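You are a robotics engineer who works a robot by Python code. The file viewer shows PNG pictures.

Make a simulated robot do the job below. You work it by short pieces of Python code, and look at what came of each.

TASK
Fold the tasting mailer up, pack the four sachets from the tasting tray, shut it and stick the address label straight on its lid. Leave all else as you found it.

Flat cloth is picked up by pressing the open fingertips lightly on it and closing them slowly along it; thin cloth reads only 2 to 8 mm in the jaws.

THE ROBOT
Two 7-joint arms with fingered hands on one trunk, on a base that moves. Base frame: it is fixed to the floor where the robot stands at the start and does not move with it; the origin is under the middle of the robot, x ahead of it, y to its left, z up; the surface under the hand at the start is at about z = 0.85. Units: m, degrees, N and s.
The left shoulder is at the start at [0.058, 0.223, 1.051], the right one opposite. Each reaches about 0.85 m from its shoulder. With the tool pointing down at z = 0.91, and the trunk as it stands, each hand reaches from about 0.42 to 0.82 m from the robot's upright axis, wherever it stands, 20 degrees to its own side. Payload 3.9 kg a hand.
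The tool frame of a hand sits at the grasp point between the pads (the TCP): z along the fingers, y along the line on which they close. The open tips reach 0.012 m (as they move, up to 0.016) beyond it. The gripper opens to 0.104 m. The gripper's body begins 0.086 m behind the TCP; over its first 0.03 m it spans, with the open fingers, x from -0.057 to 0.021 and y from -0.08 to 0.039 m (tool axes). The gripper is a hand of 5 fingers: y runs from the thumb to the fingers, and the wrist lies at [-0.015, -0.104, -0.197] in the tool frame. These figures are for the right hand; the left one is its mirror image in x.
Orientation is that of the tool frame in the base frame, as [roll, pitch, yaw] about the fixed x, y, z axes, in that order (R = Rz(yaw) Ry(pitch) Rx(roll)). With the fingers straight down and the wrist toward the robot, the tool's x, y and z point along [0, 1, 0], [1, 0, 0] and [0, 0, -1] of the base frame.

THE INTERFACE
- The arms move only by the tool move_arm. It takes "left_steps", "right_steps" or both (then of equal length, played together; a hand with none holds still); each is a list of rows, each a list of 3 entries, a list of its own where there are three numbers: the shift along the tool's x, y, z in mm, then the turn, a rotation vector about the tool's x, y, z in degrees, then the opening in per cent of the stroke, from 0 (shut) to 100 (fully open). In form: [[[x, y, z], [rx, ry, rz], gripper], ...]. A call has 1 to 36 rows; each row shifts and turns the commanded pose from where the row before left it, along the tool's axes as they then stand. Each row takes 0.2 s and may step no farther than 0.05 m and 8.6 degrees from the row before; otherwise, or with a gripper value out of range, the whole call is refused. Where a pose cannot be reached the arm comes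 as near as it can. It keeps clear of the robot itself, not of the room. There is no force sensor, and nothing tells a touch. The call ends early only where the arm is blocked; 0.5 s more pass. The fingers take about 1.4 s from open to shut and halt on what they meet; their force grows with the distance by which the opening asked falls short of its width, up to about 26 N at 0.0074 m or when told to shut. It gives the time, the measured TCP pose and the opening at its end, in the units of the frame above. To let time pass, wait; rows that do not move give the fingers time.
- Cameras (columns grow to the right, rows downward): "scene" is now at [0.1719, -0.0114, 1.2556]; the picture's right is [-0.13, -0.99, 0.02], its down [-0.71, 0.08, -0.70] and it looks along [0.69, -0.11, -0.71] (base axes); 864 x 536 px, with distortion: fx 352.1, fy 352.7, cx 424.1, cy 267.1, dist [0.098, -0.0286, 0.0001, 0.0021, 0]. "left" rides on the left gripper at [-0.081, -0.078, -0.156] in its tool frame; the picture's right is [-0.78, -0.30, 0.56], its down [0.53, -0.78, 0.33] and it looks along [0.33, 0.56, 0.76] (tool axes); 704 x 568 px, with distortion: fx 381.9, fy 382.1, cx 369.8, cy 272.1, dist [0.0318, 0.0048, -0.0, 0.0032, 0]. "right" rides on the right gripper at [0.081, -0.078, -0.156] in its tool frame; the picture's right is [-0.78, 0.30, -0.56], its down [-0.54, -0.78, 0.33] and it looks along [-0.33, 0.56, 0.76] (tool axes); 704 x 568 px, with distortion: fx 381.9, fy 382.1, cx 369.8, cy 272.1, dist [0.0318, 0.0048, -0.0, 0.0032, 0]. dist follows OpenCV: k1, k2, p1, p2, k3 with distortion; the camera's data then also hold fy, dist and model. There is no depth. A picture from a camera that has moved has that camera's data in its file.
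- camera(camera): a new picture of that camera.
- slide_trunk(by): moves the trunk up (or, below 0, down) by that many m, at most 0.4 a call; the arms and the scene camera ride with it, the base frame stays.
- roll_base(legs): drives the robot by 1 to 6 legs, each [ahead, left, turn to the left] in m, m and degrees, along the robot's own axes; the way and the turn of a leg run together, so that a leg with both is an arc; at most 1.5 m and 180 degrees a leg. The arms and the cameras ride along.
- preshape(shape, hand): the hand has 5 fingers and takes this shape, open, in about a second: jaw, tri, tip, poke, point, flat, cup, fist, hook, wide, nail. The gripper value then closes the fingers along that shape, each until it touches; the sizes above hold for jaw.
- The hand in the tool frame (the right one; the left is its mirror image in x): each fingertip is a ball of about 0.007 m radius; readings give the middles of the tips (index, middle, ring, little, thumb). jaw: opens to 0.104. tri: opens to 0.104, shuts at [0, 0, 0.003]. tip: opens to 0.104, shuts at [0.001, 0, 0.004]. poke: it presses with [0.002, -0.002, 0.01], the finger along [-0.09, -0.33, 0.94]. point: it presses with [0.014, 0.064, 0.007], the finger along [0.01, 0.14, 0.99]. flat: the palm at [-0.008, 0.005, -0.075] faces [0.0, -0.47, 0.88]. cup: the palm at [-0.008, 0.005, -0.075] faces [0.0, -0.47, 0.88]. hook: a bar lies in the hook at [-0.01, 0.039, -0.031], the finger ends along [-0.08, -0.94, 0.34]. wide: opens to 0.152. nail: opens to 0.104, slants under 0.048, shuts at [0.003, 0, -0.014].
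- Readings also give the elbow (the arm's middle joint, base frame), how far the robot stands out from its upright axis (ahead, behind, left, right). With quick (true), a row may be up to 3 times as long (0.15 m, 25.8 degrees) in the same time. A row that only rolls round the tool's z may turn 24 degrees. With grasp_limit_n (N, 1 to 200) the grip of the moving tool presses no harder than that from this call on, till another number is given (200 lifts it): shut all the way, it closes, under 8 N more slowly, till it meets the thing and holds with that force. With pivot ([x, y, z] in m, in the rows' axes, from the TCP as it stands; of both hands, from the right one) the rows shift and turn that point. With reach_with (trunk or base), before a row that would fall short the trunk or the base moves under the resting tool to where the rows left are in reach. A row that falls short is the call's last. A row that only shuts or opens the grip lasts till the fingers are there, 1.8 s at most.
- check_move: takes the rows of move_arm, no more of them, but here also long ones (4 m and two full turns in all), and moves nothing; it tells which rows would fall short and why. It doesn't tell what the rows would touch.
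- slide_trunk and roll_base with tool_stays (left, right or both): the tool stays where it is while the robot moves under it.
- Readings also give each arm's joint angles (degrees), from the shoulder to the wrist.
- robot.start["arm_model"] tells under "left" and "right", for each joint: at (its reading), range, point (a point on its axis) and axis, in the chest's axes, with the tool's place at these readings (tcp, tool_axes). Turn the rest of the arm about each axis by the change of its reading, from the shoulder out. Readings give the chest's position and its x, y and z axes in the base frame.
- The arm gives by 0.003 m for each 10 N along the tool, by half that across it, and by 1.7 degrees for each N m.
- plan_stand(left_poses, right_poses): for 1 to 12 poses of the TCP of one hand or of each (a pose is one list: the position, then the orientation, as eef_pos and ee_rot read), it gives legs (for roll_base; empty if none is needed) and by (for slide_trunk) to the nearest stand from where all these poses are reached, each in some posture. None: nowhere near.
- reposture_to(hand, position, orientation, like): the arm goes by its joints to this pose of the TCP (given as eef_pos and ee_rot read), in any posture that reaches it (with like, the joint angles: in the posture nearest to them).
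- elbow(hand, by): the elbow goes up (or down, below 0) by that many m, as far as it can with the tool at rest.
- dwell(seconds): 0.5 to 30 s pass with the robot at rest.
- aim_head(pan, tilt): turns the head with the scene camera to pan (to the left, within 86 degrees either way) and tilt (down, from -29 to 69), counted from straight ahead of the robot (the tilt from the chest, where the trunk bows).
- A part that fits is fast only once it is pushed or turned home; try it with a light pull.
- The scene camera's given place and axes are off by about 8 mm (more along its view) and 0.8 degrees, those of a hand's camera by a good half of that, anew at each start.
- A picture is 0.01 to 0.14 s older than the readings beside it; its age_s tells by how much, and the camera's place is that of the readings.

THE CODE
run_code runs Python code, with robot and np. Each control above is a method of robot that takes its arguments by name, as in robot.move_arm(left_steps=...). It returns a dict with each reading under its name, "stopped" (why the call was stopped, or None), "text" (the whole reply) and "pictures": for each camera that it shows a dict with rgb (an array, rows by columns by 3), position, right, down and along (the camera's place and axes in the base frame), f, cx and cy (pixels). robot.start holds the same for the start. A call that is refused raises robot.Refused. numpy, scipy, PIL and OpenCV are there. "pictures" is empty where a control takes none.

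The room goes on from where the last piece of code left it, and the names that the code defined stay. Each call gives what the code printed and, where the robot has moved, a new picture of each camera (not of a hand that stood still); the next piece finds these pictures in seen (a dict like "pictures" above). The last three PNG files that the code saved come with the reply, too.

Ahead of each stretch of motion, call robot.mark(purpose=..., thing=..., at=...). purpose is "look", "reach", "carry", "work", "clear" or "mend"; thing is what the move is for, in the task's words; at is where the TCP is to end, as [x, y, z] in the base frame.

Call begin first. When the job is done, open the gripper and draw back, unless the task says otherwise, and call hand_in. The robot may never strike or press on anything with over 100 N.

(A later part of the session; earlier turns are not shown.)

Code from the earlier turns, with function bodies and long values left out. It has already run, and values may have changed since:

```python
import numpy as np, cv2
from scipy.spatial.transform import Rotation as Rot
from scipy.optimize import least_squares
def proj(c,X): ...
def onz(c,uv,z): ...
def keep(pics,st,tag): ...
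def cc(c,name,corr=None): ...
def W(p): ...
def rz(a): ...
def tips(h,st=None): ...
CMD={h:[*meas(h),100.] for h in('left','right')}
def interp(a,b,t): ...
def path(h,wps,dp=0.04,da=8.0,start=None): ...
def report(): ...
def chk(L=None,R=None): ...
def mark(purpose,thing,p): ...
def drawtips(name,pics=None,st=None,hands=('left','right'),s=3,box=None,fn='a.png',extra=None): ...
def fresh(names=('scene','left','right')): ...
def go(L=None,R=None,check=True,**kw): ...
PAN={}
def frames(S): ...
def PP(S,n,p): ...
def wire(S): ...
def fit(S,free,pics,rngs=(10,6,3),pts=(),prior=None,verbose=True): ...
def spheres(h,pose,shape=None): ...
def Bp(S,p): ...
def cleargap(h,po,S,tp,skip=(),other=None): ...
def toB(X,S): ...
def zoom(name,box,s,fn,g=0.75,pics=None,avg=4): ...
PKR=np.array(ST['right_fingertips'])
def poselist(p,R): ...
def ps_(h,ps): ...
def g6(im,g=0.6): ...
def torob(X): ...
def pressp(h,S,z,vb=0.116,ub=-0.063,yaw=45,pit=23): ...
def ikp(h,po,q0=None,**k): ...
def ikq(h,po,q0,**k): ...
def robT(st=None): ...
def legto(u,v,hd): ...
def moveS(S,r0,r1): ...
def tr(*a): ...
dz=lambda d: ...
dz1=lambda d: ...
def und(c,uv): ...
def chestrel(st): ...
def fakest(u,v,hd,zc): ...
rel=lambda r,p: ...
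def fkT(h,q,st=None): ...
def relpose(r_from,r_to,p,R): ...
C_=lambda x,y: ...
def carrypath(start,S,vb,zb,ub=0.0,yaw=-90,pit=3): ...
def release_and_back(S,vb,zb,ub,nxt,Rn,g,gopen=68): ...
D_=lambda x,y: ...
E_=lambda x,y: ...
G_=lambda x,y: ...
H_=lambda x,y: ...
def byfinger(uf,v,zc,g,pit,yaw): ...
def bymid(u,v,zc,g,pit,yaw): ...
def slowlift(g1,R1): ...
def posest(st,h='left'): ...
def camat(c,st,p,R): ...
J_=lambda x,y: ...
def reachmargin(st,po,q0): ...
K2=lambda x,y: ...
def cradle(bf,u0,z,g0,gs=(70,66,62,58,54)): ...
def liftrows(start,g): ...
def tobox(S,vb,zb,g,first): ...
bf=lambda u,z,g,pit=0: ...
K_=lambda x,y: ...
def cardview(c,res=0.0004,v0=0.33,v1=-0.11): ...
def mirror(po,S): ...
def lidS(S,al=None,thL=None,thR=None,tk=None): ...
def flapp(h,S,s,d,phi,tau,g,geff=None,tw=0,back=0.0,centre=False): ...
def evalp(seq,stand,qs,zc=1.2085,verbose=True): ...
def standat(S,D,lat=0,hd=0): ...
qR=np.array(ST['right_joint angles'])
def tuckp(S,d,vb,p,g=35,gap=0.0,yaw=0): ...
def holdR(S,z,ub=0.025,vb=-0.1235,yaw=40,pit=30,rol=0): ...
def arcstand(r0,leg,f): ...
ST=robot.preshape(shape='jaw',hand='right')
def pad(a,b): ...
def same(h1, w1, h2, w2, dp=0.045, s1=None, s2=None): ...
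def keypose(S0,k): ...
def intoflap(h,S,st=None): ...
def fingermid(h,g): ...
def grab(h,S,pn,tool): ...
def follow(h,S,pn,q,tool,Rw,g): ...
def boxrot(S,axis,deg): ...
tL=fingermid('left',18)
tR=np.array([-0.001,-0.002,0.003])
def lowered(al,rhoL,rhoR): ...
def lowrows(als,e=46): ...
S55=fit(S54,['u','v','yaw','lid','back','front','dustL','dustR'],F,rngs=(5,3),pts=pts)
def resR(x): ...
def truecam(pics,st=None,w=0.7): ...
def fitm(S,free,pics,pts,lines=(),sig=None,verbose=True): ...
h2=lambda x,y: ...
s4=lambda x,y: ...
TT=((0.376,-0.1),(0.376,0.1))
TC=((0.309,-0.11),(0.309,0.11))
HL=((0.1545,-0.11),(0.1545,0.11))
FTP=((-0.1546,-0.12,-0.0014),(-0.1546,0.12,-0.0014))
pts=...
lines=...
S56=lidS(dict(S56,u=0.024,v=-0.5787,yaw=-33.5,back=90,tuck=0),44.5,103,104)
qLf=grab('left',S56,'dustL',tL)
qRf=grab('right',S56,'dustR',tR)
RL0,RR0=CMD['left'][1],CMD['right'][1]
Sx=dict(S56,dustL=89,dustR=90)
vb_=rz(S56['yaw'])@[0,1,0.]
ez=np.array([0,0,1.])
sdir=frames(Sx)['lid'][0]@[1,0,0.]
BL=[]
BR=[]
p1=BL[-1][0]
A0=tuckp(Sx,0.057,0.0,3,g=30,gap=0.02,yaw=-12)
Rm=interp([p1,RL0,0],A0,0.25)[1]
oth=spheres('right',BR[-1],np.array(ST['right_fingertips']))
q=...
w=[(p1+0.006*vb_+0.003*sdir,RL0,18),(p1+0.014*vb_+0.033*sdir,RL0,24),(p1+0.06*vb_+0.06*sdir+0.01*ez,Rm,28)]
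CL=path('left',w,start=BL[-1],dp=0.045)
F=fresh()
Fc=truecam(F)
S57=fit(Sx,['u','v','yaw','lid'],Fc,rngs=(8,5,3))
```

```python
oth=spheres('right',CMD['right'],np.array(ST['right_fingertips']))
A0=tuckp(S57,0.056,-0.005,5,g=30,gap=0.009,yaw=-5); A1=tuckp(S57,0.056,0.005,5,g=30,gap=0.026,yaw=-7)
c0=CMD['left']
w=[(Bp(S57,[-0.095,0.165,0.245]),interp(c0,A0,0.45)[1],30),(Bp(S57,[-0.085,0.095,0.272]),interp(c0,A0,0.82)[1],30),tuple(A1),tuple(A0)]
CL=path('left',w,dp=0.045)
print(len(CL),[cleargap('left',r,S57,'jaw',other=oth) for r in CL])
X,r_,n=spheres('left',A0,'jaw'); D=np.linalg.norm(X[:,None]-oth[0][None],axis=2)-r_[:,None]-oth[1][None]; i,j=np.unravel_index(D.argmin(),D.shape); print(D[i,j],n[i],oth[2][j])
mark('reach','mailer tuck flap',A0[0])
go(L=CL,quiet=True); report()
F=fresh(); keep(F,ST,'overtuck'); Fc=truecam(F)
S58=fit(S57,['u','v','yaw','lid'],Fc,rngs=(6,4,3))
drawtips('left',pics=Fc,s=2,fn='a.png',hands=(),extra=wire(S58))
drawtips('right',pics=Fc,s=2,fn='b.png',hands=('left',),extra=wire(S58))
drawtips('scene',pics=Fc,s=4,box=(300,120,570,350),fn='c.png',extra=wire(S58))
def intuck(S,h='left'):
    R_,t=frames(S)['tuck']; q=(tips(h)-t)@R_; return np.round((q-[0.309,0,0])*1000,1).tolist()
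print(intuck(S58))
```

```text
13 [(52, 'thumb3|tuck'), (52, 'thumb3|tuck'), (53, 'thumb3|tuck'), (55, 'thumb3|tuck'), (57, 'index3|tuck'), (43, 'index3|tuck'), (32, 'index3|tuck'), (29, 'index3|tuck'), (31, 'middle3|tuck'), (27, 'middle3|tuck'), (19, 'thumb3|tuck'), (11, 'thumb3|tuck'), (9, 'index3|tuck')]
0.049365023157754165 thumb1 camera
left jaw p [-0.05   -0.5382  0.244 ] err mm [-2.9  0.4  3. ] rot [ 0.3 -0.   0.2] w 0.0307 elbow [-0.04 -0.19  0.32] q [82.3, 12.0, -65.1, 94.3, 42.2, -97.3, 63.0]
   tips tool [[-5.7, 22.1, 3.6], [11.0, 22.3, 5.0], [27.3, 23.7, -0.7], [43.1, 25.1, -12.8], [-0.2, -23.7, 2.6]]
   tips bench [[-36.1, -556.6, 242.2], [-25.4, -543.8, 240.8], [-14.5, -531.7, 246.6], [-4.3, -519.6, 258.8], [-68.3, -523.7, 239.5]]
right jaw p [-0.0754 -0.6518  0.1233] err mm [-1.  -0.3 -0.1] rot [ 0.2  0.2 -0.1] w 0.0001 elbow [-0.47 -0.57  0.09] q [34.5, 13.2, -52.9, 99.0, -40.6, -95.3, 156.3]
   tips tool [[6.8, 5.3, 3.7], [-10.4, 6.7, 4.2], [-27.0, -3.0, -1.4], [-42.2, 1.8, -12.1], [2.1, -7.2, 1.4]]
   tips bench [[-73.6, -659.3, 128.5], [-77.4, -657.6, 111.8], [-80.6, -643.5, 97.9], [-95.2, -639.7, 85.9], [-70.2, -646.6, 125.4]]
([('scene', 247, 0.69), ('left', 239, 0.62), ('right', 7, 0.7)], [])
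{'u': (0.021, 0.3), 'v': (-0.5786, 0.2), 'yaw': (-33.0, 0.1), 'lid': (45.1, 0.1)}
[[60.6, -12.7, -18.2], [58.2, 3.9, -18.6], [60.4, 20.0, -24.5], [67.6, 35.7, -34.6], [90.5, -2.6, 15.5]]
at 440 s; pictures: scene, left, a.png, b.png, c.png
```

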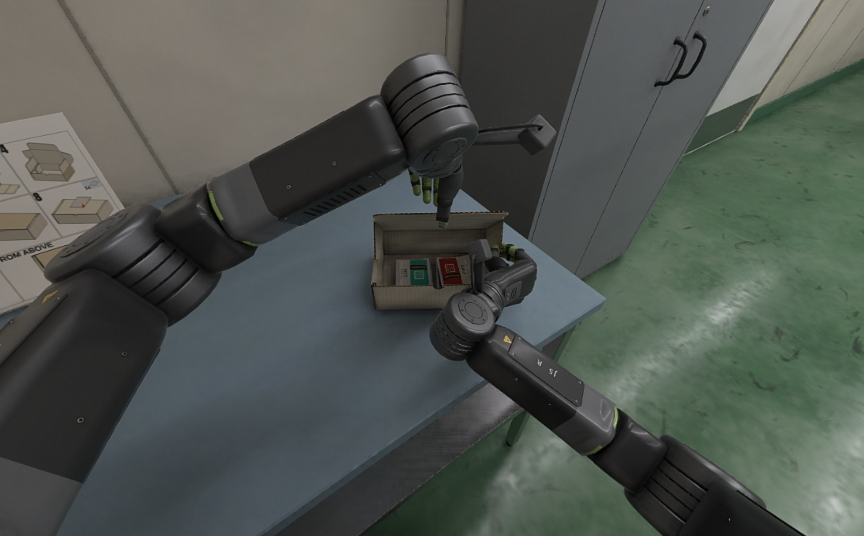

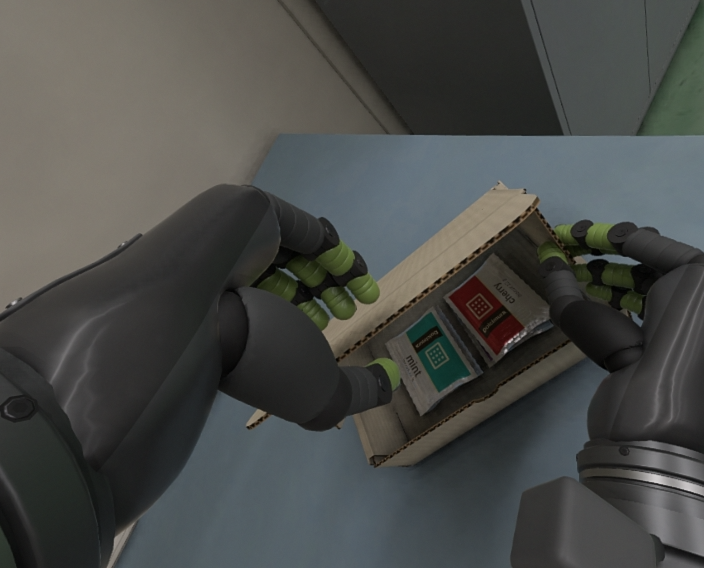

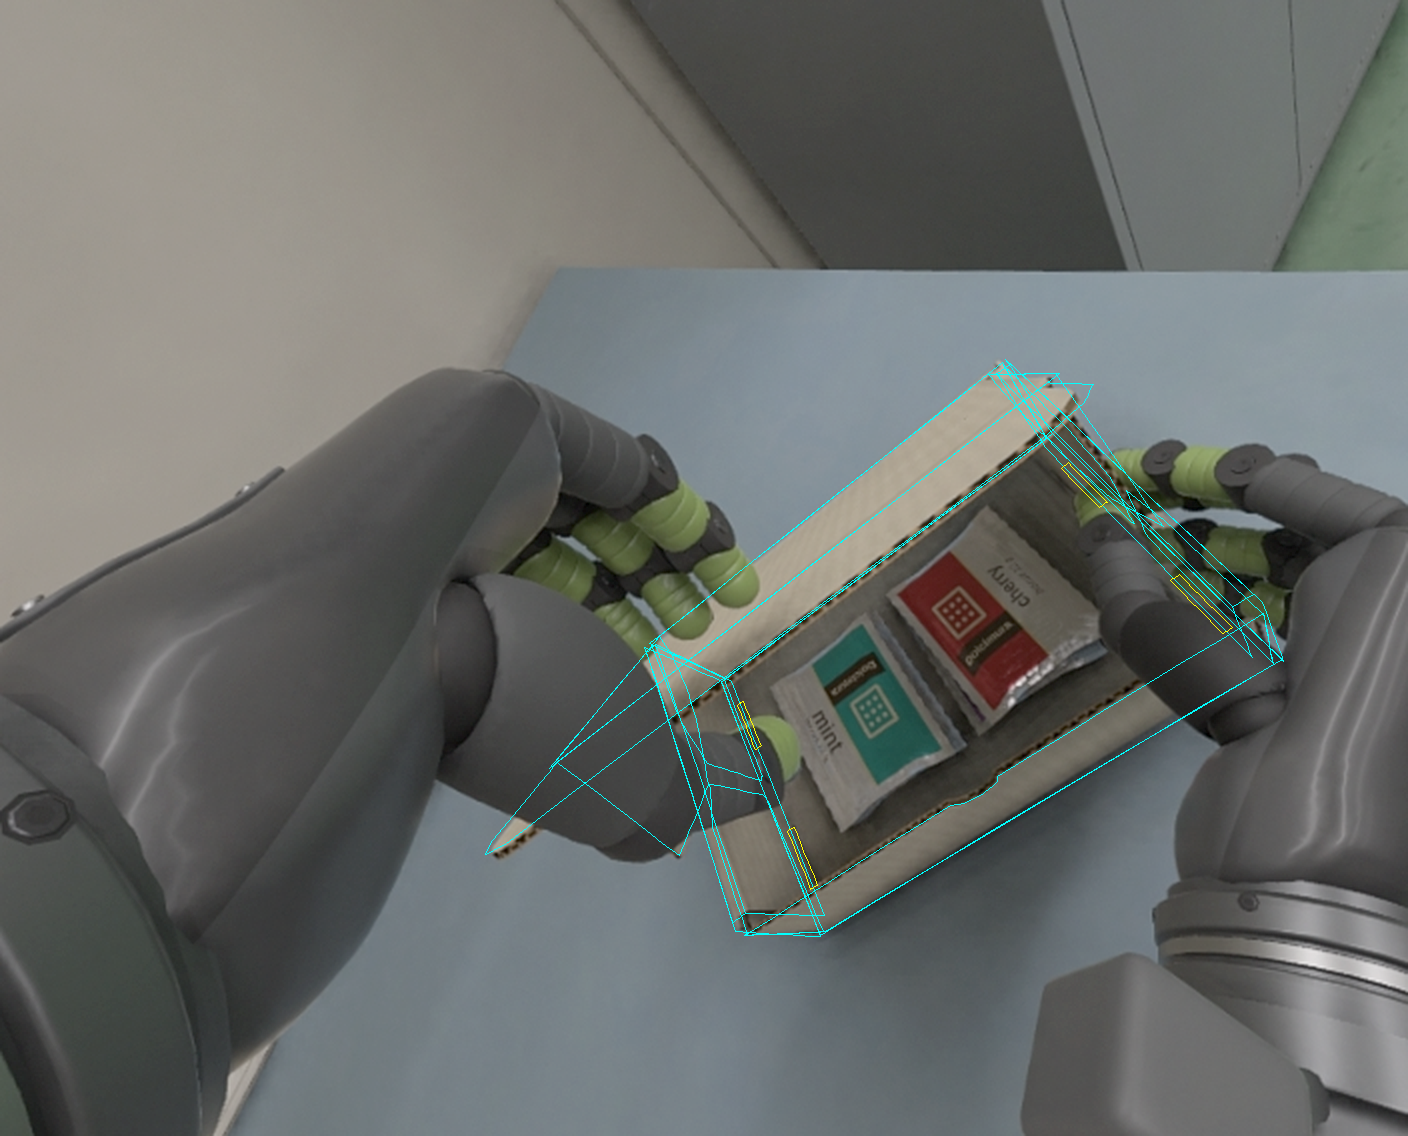

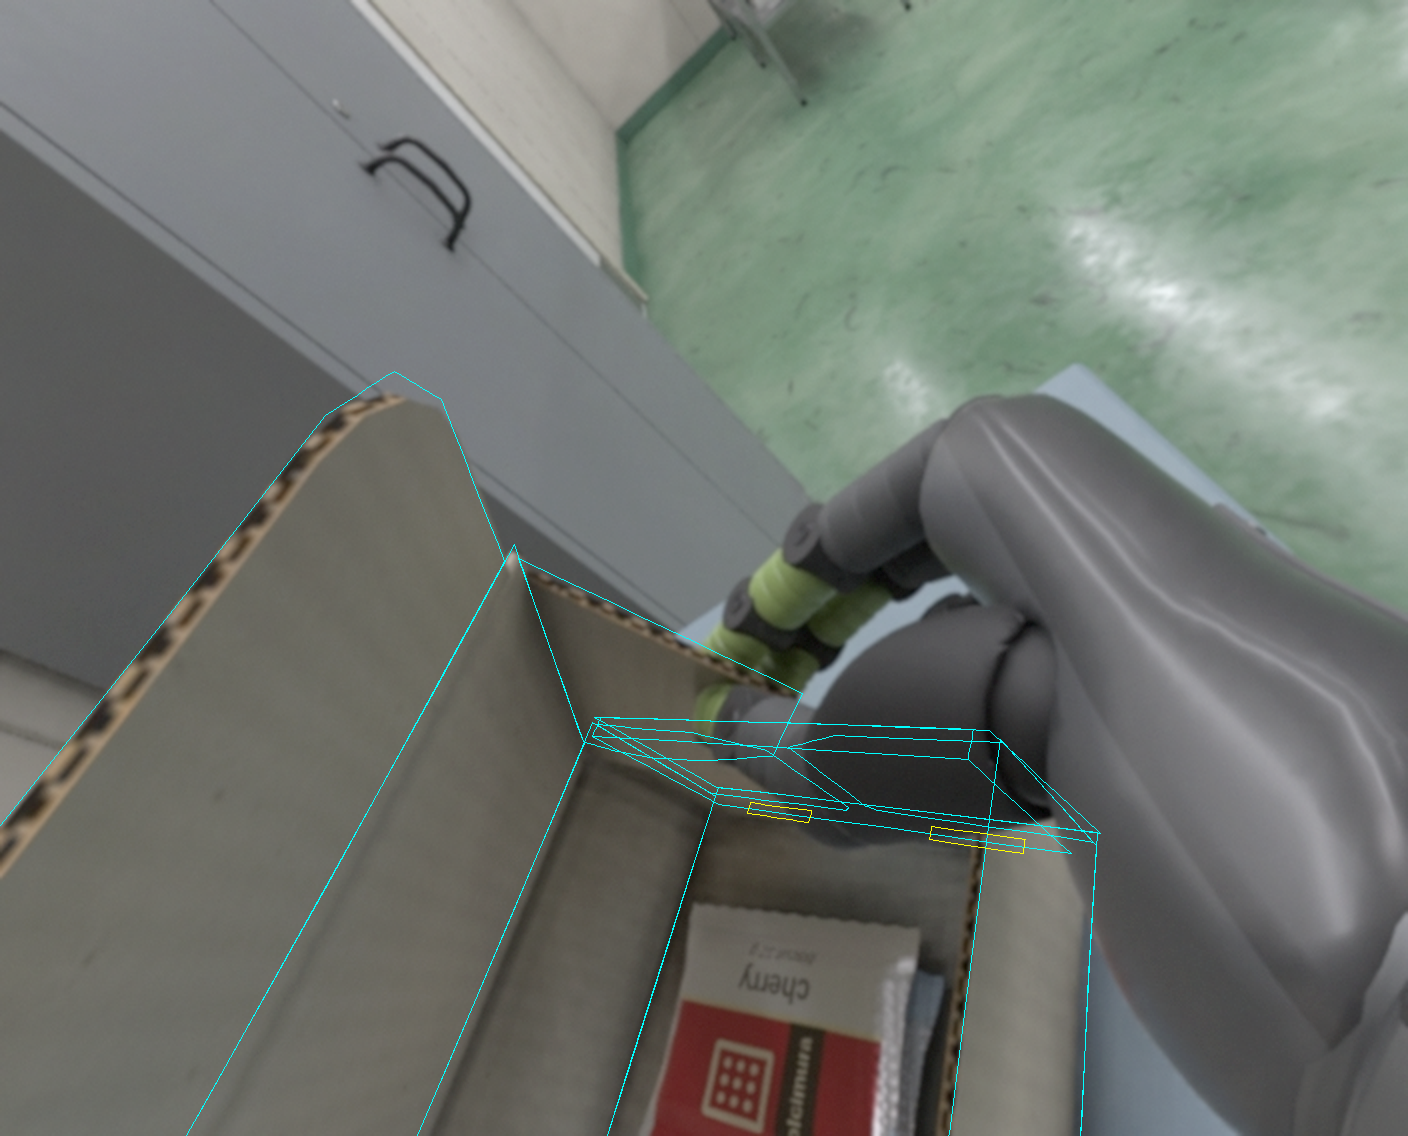

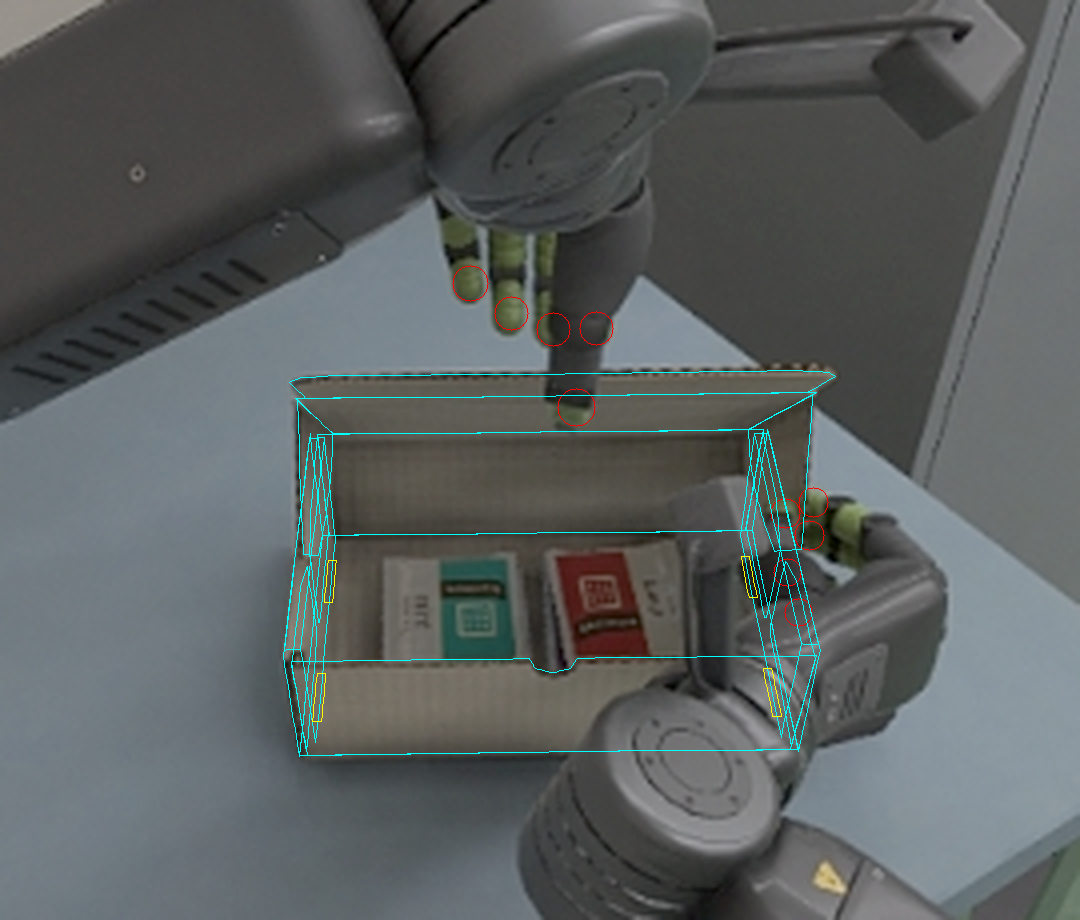

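```python
A2=tuckp(S58,0.0555,-0.005,5,g=30,gap=-0.0015,yaw=-3)
othL=spheres('left',A2,'jaw')
for yaw,pit in ((60,40),(50,45),(70,38),(45,35)):
    o=[]
    for al,tk,p in ((45,0,5),(57,45,33),(58,90,48),(70,100,52)):
        S=lidS(S58,al,89,89,tk); B=holdR(S,0.087,0.01,-0.1225,yaw,pit); A=tuckp(S,0.052,-0.005,p,g=30)
        o.append(cleargap('right',B,S,PKR,skip=[('index3',k) for k in PAN],other=spheres('left',A,'jaw')))
    q,e,el,wr,m=ikq('right',B,qR); print(yaw,pit,o,np.round(q),round(e),round(m))
c0=CMD['right']; p0=c0[0]; ub_=rz(S58['yaw'])@[1,0,0.]; vb_=rz(S58['yaw'])@[0,1,0.]
Bh=holdR(S58,0.125,0.0,-0.165,60,42); Bh[2]=30
w=[(p0,c0[1],16),(p0-0.012*ub_+0.008*ez,c0[1],18),(p0-0.034*ub_+0.016*ez-0.004*vb_,c0[1],22),(p0-0.05*ub_+0.022*ez-0.06*vb_,interp(c0,Bh,0.2)[1],30),(Bp(S58,[-0.05,-0.195,0.145]),interp(c0,Bh,0.6)[1],30),tuple(Bh)]
CR=path('right',w,dp=0.045); print(len(CR)); q=np.array(ST['right_joint angles'])
for r in CR:
    q,e,el,wr,m=ikq('right',r,q); print(np.round(toB(W(r[0]),S58),3),cleargap('right',r,S58,'jaw',other=othL),np.round(q),round(e),round(m))
print(cleargap('right',Bh,S58,PKR))
chk(L=[A2],R=[c0]+CR)
```

```text
60 40 [(-2, 'index2|dustR'), (-2, 'index2|dustR'), (-2, 'index2|dustR'), (-2, 'index2|dustR')] [ 52.  33. -46.  60. 126. -48. -79.] 0 38
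50 45 [(-1, 'index2|dustR'), (-1, 'index2|dustR'), (-1, 'index2|dustR'), (-1, 'index2|dustR')] [ 42.  34. -38.  71. 120. -35. -74.] 0 44
70 38 [(-3, 'index2|dustR'), (-3, 'index2|dustR'), (-3, 'index2|dustR'), (-2, 'index2|dustR')] [ 57.  25. -39.  44. 119. -66. -85.] 0 42
45 35 [(-3, 'index1|dustR'), (-3, 'index2|dustR'), (-3, 'index2|dustR'), (-3, 'index2|dustR')] [  85.   43. -112.   77.   37.   13.   50.] 0 35
21
[-0.04  -0.113  0.123] (1, 'little3|stripR') [ 30.   8. -45.  98. -47. -90. 151.] 0 21
[-0.052 -0.113  0.131] (7, 'middle3|dustR') [ 22.   1. -36. 101. -55. -83. 143.] 0 24
[-0.074 -0.117  0.139] (19, 'thumb3|dustR') [ 17.  -2. -32. 107. -59. -81. 138.] 0 21
[-0.078 -0.131  0.141] (20, 'thumb3|dustR') [ 14.   2. -30. 111. -57. -74. 134.] 0 25
[-0.082 -0.145  0.142] (27, 'thumb3|dustR') [ 10.   5. -28. 114. -55. -66. 130.] 0 28
[-0.086 -0.159  0.144] (37, 'thumb3|dustR') [  7.   8. -24. 116. -52. -58. 125.] 0 28
[-0.09  -0.173  0.145] (49, 'thumb3|dustR') [  4.  10. -19. 118. -48. -49. 119.] 0 26
[-0.085 -0.176  0.145] (49, 'thumb3|dustR') [  2.  11. -15. 117. -43. -40. 113.] 0 27
[-0.079 -0.179  0.145] (50, 'thumb3|dustR') [  2.  13. -11. 116. -36. -31. 104.] 0 28
[-0.073 -0.182  0.145] (51, 'thumb3|dustR') [  3.  15.  -9. 114. -26. -23.  93.] 0 30
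[-0.067 -0.186  0.145] (54, 'thumb3|dustR') [  4.  19.  -8. 111. -11. -17.  79.] 0 33
[-0.062 -0.189  0.145] (57, 'thumb3|dustR') [  6.  25.  -9. 108.   5. -13.  64.] 0 36
[-0.056 -0.192  0.145] (62, 'thumb3|dustR') [  9.  32. -13. 105.  22.  -8.  51.] 0 39
[-0.05  -0.195  0.145] (67, 'thumb3|dustR') [ 15.  42. -22. 101.  37.  -1.  40.] 0 43
[-0.043 -0.191  0.142] (64, 'index3|dustR') [ 26.  51. -37.  96.  39.   6.  43.] 0 48
[-0.035 -0.187  0.14 ] (57, 'index3|dustR') [ 37.  55. -51.  92.  30.  12.  54.] 0 52
[-0.028 -0.183  0.137] (51, 'index3|dustR') [ 46.  55. -61.  87.  16.  18.  67.] 0 57
[-0.021 -0.18   0.135] (44, 'index3|dustR') [ 53.  54. -66.  81.   2.  23.  78.] 0 63
[-0.013 -0.176  0.132] (38, 'index3|dustR') [ 57.  51. -68.  76.  -8.  30.  84.] 0 68
[-0.006 -0.172  0.13 ] (32, 'index3|dustR') [ 60.  48. -68.  70. -19.  37.  89.] 0 68
[ 0.002 -0.168  0.127] (26, 'index2|dustR') [ 63.  44. -68.  63. -27.  45.  91.] 0 61
(41, 'index2|dustR')
every row is in reach
left fingertips at the last pose, as now bent (base frame): [[0.312, -0.504, 1.082], [0.326, -0.495, 1.082], [0.34, -0.487, 1.086], [0.354, -0.479, 1.098], [0.292, -0.464, 1.079]]
right fingertips at the last pose, as now bent (base frame): [[0.231, -0.644, 0.977], [0.234, -0.66, 0.977], [0.226, -0.678, 0.975], [0.224, -0.693, 0.986], [0.222, -0.65, 0.97]]
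at 440 s; pictures: scene
```

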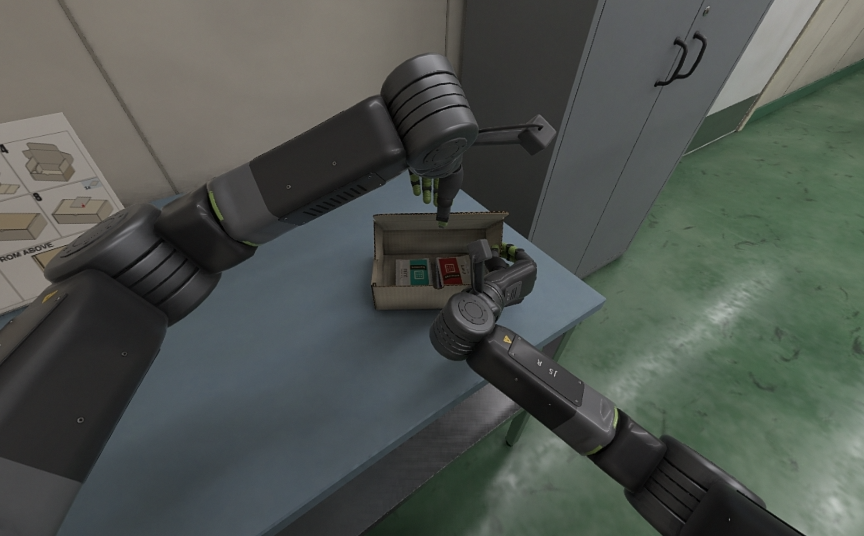

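```python
SS=[(lidS(S58,al,89,89,tk),p) for al,tk,p in ((45,0,5),(56,30,22),(57,45,33),(58,70,42),(58,90,48),(70,100,52))]
AA=[spheres('left',tuckp(S,0.052,-0.005,p,g=30),'jaw') for S,p in SS]
for yaw in (0,15,30,45):
  for pit in (22,30):
    for rol in (-22,-14,14,22):
        B=holdR(S58,0.087,0.005,-0.1225,yaw,pit,rol); fd=rz(-S58['yaw'])@B[1]@[-0.09,-0.33,0.94]
        if fd[1]<0: continue
        c1=min(cleargap('right',B,S,PKR,skip=[('index3',k) for k in PAN]) for S,p in SS)
        X,r_,n=spheres('right',B,PKR); c2=min((np.linalg.norm(X[:,None]-o[0][None],axis=2)-r_[:,None]-o[1][None]).min() for o in AA)
        q,e,el,wr,m=ikq('right',B,np.array([30,30,-30,90,20,-40,40.]))
        print(yaw,pit,rol,np.round(fd,2),c1,round(c2*1000),np.round(q),round(e),round(m),round(np.degrees(Rot.from_matrix(c0[1].T@B[1]).magnitude())))
```

```text
0 22 14 [ 0.04  0.14 -0.99] (1, 'index2|dustR') 27 [ 41.  29. -38.  94.  21. -53.  43.] 0 50 96
0 22 22 [ 0.03  0.27 -0.96] (3, 'index2|dustR') 53 [ 39.  31. -36.  92.  31. -46.  40.] 0 52 94
0 30 14 [ 0.18  0.14 -0.97] (1, 'index2|dustR') 26 [ 37.  31. -39.  96.  11. -45.  49.] 0 48 95
0 30 22 [ 0.17  0.27 -0.95] (3, 'index2|dustR') 52 [ 34.  31. -35.  94.  23. -37.  41.] 0 50 93
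15 22 14 [ 0.01  0.15 -0.99] (0, 'index2|dustR') 66 [ 45.  34. -42.  88.  46. -43.  21.] 0 56 107
15 22 22 [-0.04  0.27 -0.96] (1, 'index2|dustR') 92 [ 43.  33. -36.  84.  60. -42.   9.] 0 56 106
15 30 14 [ 0.14  0.18 -0.97] (0, 'index2|dustR') 70 [ 38.  33. -36.  90.  42. -35.  17.] 0 54 105
15 30 22 [ 0.09  0.3  -0.95] (2, 'index2|dustR') 89 [ 38.  33. -34.  85.  61. -33.   4.] 0 56 104
30 22 14 [-0.03  0.14 -0.99] (-2, 'index2|dustR') 100 [ 48.  33. -39.  78.  74. -45. -13.] 0 56 119
30 22 22 [-0.11  0.25 -0.96] (-1, 'index2|dustR') 119 [ 48.  30. -35.  71.  85. -50. -22.] 0 53 118
30 30 14 [ 0.09  0.21 -0.97] (-1, 'index2|dustR') 100 [ 42.  32. -34.  80.  78. -39. -21.] 0 55 116
30 30 22 [ 0.01  0.32 -0.95] (0, 'index2|dustR') 121 [ 43.  31. -32.  72.  91. -44. -31.] 0 54 116
45 22 14 [-0.07  0.13 -0.99] (-4, 'index1|dustR') 127 [ 55.  30. -42.  63.  96. -55. -40.] 0 53 131
45 22 22 [-0.17  0.21 -0.96] (-3, 'index2|dustR') 127 [ 58.  27. -41.  52. 104. -62. -45.] 0 50 131
45 30 14 [ 0.03  0.23 -0.97] (-2, 'index2|dustR') 127 [ 50.  30. -37.  64. 102. -51. -49.] 0 53 128
45 30 22 [-0.07  0.31 -0.95] (-1, 'index2|dustR') 127 [ 54.  28. -38.  53. 110. -59. -54.] 0 51 128
at 440 s; pictures: none, as the robot has not moved
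```

```python
HY,HP,HR=5,24,22
Bh=holdR(S58,0.118,0.0,-0.158,HY,HP,HR); Bh[2]=30
w=[(p0,c0[1],16),(p0-0.012*ub_+0.008*ez,c0[1],18),(p0-0.034*ub_+0.016*ez-0.004*vb_,c0[1],22),(p0-0.05*ub_+0.022*ez-0.06*vb_,interp(c0,Bh,0.25)[1],30),(Bp(S58,[-0.05,-0.185,0.14]),interp(c0,Bh,0.66)[1],30),tuple(Bh)]
CR=path('right',w,dp=0.045); print(len(CR),[cleargap('right',r,S58,'jaw',other=othL) for r in CR],cleargap('right',Bh,S58,PKR))
mark('reach','mailer tuck flap',A2[0])
go(L=[interp(CMD['left'],A2,0.7),A2],quiet=True)
mark('reach','mailer side wall',holdR(S58,0.087,0.005,-0.1225,HY,HP,HR)[0])
go(R=CR,quiet=True)
ST=robot.preshape(shape='poke',hand='right'); CMD['right'][2]=100
report()
F=fresh(); keep(F,ST,'tuckheld'); Fc=truecam(F)
S59=fit(S58,['u','v','yaw','lid'],Fc,rngs=(8,5,3))
drawtips('left',pics=Fc,s=2,fn='a.png',hands=(),extra=wire(S59))
drawtips('right',pics=Fc,s=2,fn='b.png',hands=('left',),extra=wire(S59))
drawtips('scene',pics=Fc,s=4,box=(300,120,570,350),fn='c.png',extra=wire(S59))
print(intuck(S59))
```

```text
17 [(1, 'little3|stripR'), (7, 'middle3|dustR'), (19, 'thumb3|dustR'), (20, 'thumb3|dustR'), (27, 'thumb3|dustR'), (37, 'thumb3|dustR'), (50, 'thumb3|dustR'), (48, 'thumb3|dustR'), (47, 'thumb3|dustR'), (47, 'thumb3|dustR'), (49, 'thumb3|dustR'), (52, 'thumb3|dustR'), (48, 'thumb3|dustR'), (46, 'thumb3|dustR'), (44, 'thumb3|dustR'), (38, 'index3|dustR'), (31, 'index3|dustR')] (36, 'index3|dustR')
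left jaw p [-0.0562 -0.5367  0.2338] err mm [-1.4  0.2  0.3] rot [ 0.3 -0.2 -0. ] w 0.0302 elbow [-0.04 -0.18  0.32] q [83.7, 12.4, -69.3, 95.6, 43.1, -97.3, 69.0]
   tips tool [[-6.0, 21.8, 4.4], [11.0, 22.3, 5.0], [27.3, 23.7, -0.7], [43.1, 25.1, -12.8], [-0.2, -23.7, 2.6]]
   tips bench [[-41.9, -554.5, 231.2], [-31.4, -541.1, 230.6], [-21.1, -528.4, 236.3], [-11.5, -515.9, 248.5], [-75.3, -523.1, 229.3]]
right poke p [-0.0686 -0.7142  0.1187] err mm [-1.4 -0.1 -0.7] rot [-0.1  0.3  0.2] w 0.0001 elbow [-0.56 -0.73  0.28] q [70.4, 51.9, -82.3, 94.0, 36.5, -23.8, 67.6]
   tips tool [[1.9, 4.7, 4.2], [-8.8, -3.6, -43.8], [-25.3, -7.0, -51.0], [-38.5, -9.4, -54.5], [11.1, 1.6, -37.8]]
   tips bench [[-62.1, -713.9, 117.7], [-96.5, -727.4, 151.2], [-107.9, -741.7, 150.1], [-115.6, -753.0, 147.5], [-83.3, -711.0, 155.1]]
([('scene', 354, 0.59), ('left', 256, 0.5), ('right', 139, 0.83)], [])
{'u': (0.0211, 0.2), 'v': (-0.574, 0.1), 'yaw': (-31.2, 0.1), 'lid': (44.9, 0.1)}
[[55.7, -15.9, -6.5], [53.9, 1.0, -7.5], [56.3, 17.2, -13.1], [63.7, 32.9, -22.9], [86.0, -6.3, 26.7]]
at 448 s; pictures: scene, right, left, a.png, b.png, c.png
```

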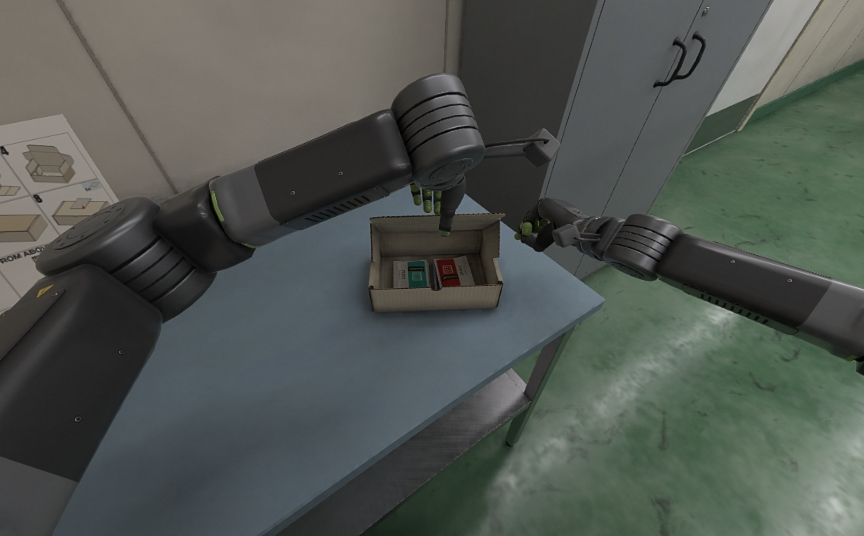

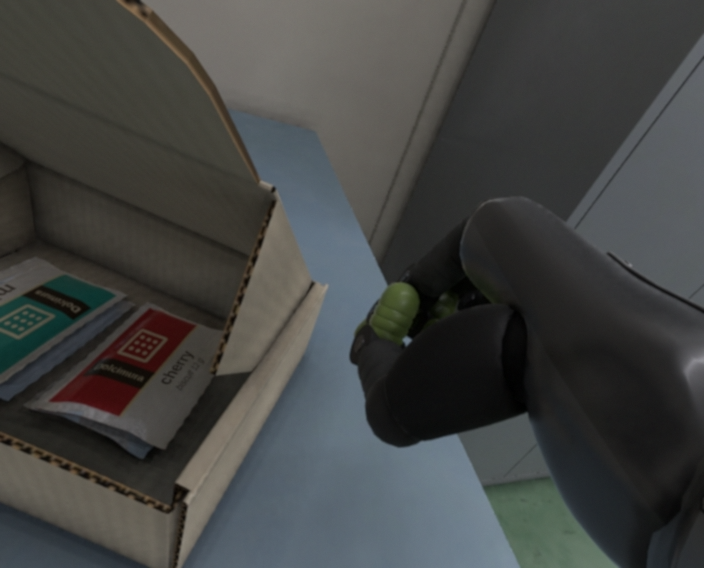

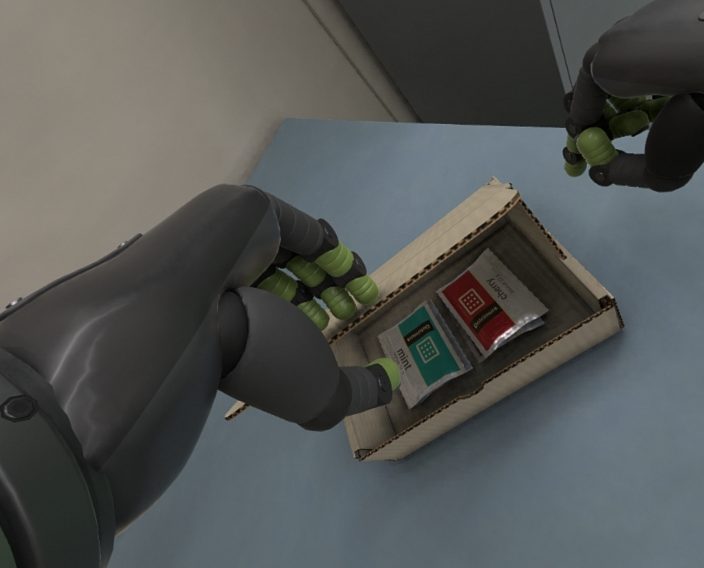

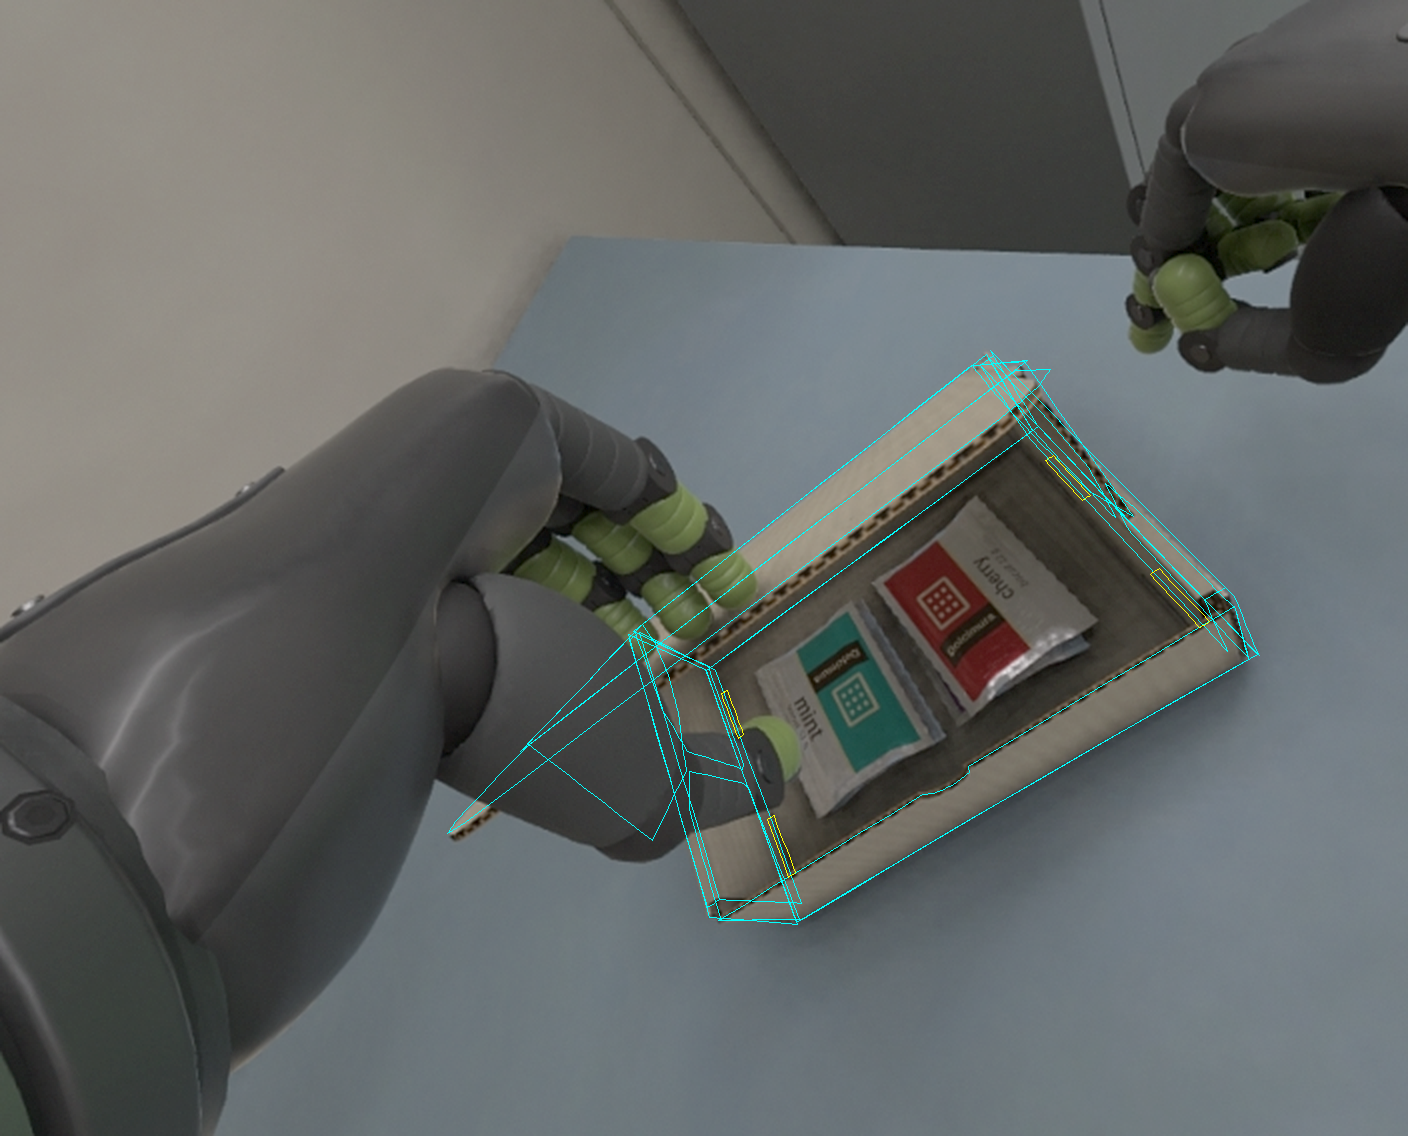

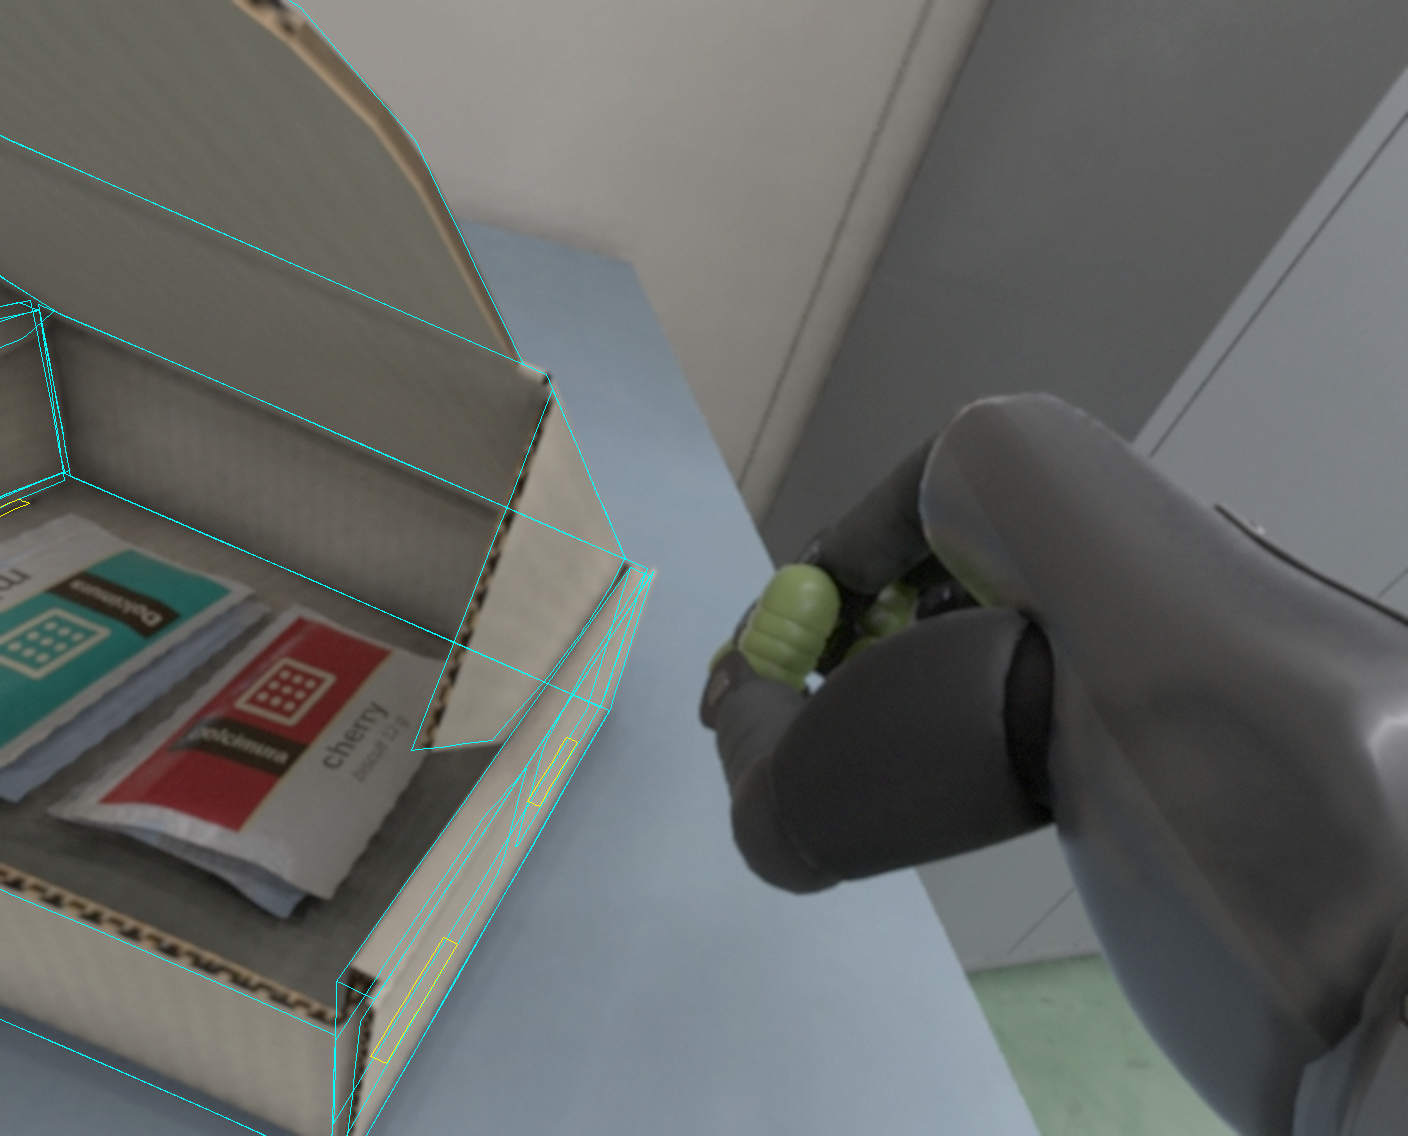

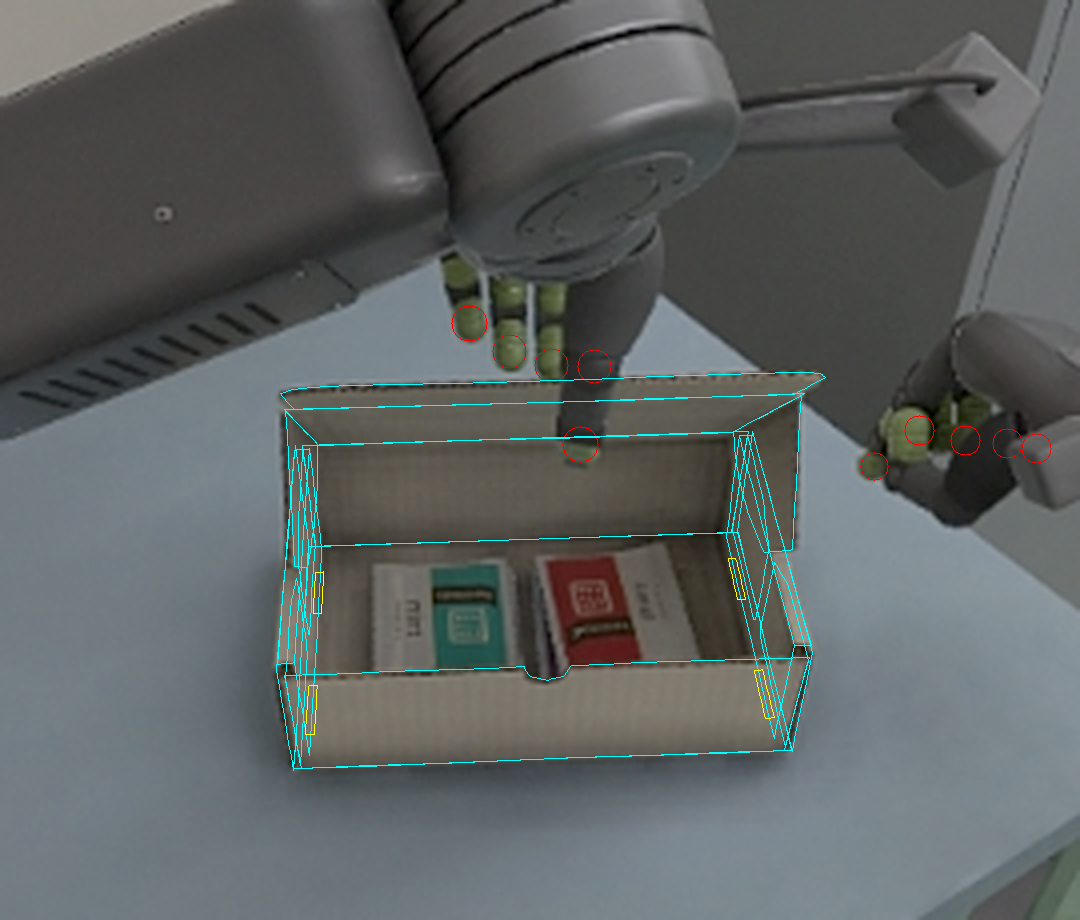

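```python
zoom('right',(150,260,350,520),5,'a.png',avg=8)
cr=cc(Fc['right'],'right'); cl=cc(Fc['left'],'left'); cs=cc(Fc['scene'],'scene')
print(np.round(PP(S59,'stripR',[[0,-0.1987,-0.0028],[0,-0.2066,-0.0028]]),4), toB(W(PP(S59,'stripR',[0,-0.1987,-0.0028])),S59),toB(W(PP(S59,'stripR',[0,-0.2066,-0.0028])),S59))
for z in (0.078,0.080):
    print(z,[np.round(toB(onz(cr,h2(*p),0.85+z)[0],S59),4).tolist() for p in [(352,968),(381,977),(632,562),(652,570)]])
print(PKR)
```

```text
[[-0.0427 -0.6793  0.08  ]
 [-0.0386 -0.6726  0.0804]] [-1.75831864e-16 -1.23052245e-01  7.99834384e-02] [-1.01801195e-16 -1.15162565e-01  8.03870965e-02]
0.078 [[-0.0738, -0.1162, 0.078], [-0.0732, -0.1218, 0.078], [0.079, -0.1148, 0.078], [0.0794, -0.1226, 0.078]]
0.08 [[-0.0746, -0.1167, 0.08], [-0.074, -0.1222, 0.08], [0.0764, -0.1153, 0.08], [0.0768, -0.123, 0.08]]
[[ 0.0028 -0.0001  0.0027]
 [-0.0093 -0.0033 -0.0463]
 [-0.0252 -0.0068 -0.0552]
 [-0.0362 -0.0089 -0.0616]
 [ 0.0072 -0.0042 -0.0408]]
at 448 s; pictures: a.png
```

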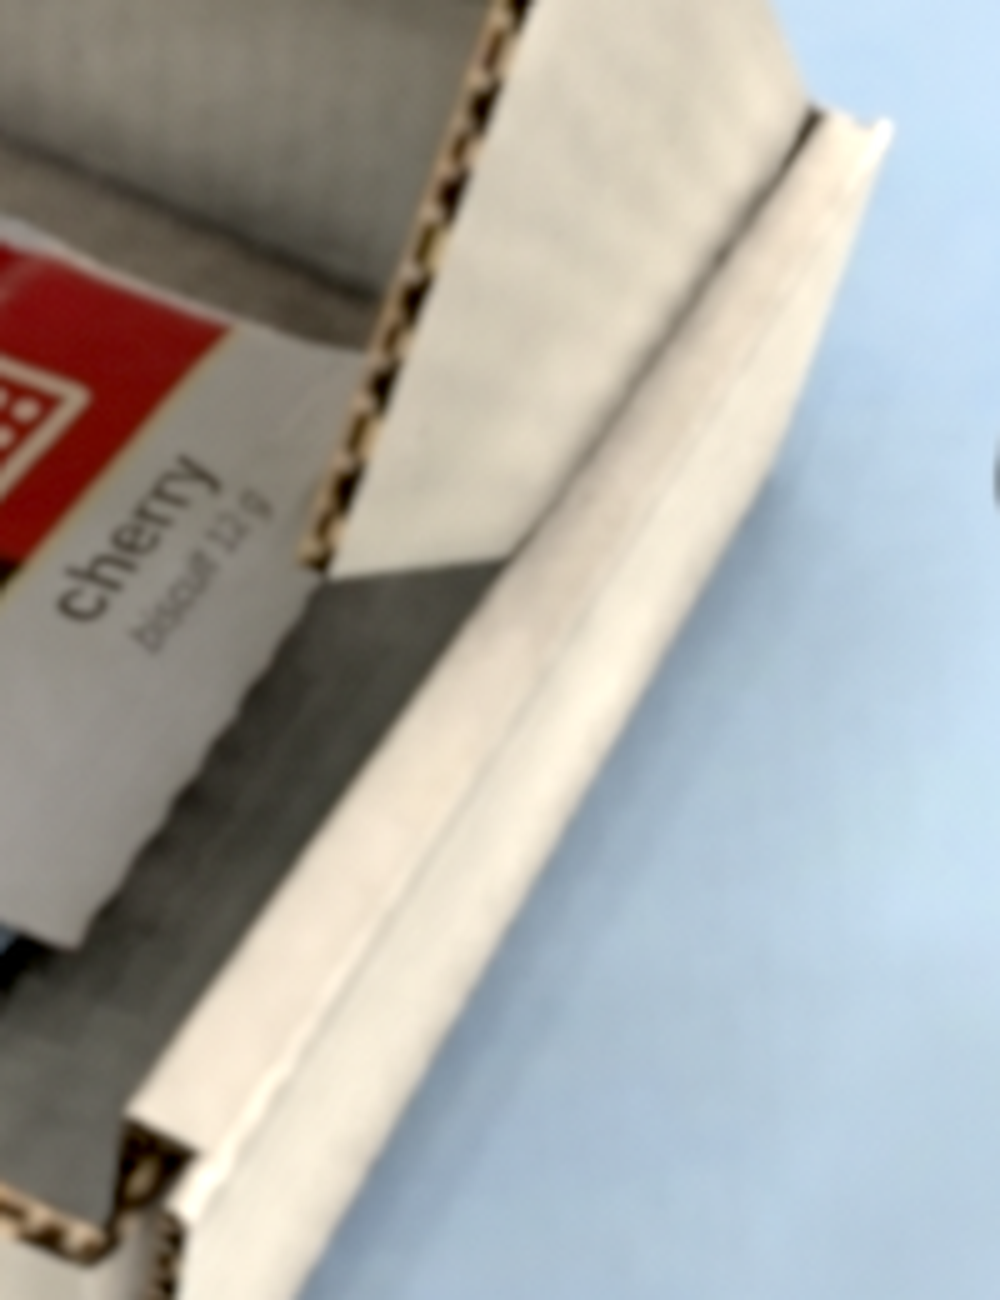

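```python
hp=lambda z,vb=-0.1215:holdR(S59,z,0.005,vb,HY-2,HP,HR)
CR=path('right',[hp(0.103,-0.133),hp(0.093,-0.1228),hp(0.087),hp(0.082),hp(0.0775)],dp=0.045)
print([cleargap('right',r,S59,PKR) for r in CR])
mark('work','mailer side wall',CR[-1][0])
go(R=CR,quiet=True); report()
F=fresh(); keep(F,ST,'wallheld')
S60=fit(S59,['u','v','yaw','lid'],{k:F[k] for k in('scene','left')},rngs=(6,4,3))
drawtips('left',pics=F,s=2,fn='a.png',hands=('right',),extra=wire(S60))
zoom('scene',(350,190,560,330),6,'c.png')
print(np.round(toB(W(tips('right')[0]),S60),4),intuck(S60))
```

```text
[(11, 'index3|dustR'), (1, 'index3|dustR'), (0, 'index3|dustR'), (-5, 'index3|stripR'), (-7, 'index3|stripR')]
left jaw p [-0.0566 -0.5364  0.2341] err mm [-1.9  0.5  0.6] rot [ 0.2 -0.2 -0. ] w 0.0302 elbow [-0.04 -0.18  0.32] q [83.7, 12.3, -69.4, 95.3, 43.1, -97.1, 68.9]
   tips tool [[-6.2, 23.1, 3.8], [11.0, 22.3, 5.0], [27.3, 23.7, -0.7], [43.1, 25.1, -12.8], [-0.2, -23.7, 2.6]]
   tips bench [[-41.4, -555.2, 232.3], [-31.8, -540.8, 230.9], [-21.5, -528.2, 236.7], [-11.9, -515.6, 248.8], [-75.7, -522.9, 229.5]]
right poke p [-0.0397 -0.6843  0.085 ] err mm [ 0.  -0.8  6.1] rot [-0.6  0.6 -0.1] w 0.0001 elbow [-0.53 -0.72  0.25] q [63.4, 44.6, -77.4, 90.1, 26.9, -25.3, 71.6]
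   tips tool [[1.9, -0.1, 3.3], [-8.6, -3.6, -46.6], [-25.1, -7.0, -54.8], [-36.8, -9.7, -62.5], [5.9, -3.1, -41.3]]
   tips bench [[-37.5, -682.1, 82.9], [-69.4, -697.7, 119.6], [-81.3, -712.2, 119.3], [-91.0, -722.6, 120.5], [-62.0, -684.2, 120.4]]
([('scene', 355, 0.63), ('left', 270, 0.41)], [])
{'u': (0.0207, 0.2), 'v': (-0.573, 0.2), 'yaw': (-31.3, 0.1), 'lid': (44.8, 0.1)}
[ 0.0069 -0.1234  0.0829] [[55.3, -17.0, -8.2], [53.9, 0.2, -7.8], [56.4, 16.4, -13.4], [63.8, 32.2, -23.1], [85.8, -7.2, 26.4]]
at 450 s; pictures: scene, right, a.png, c.png
```

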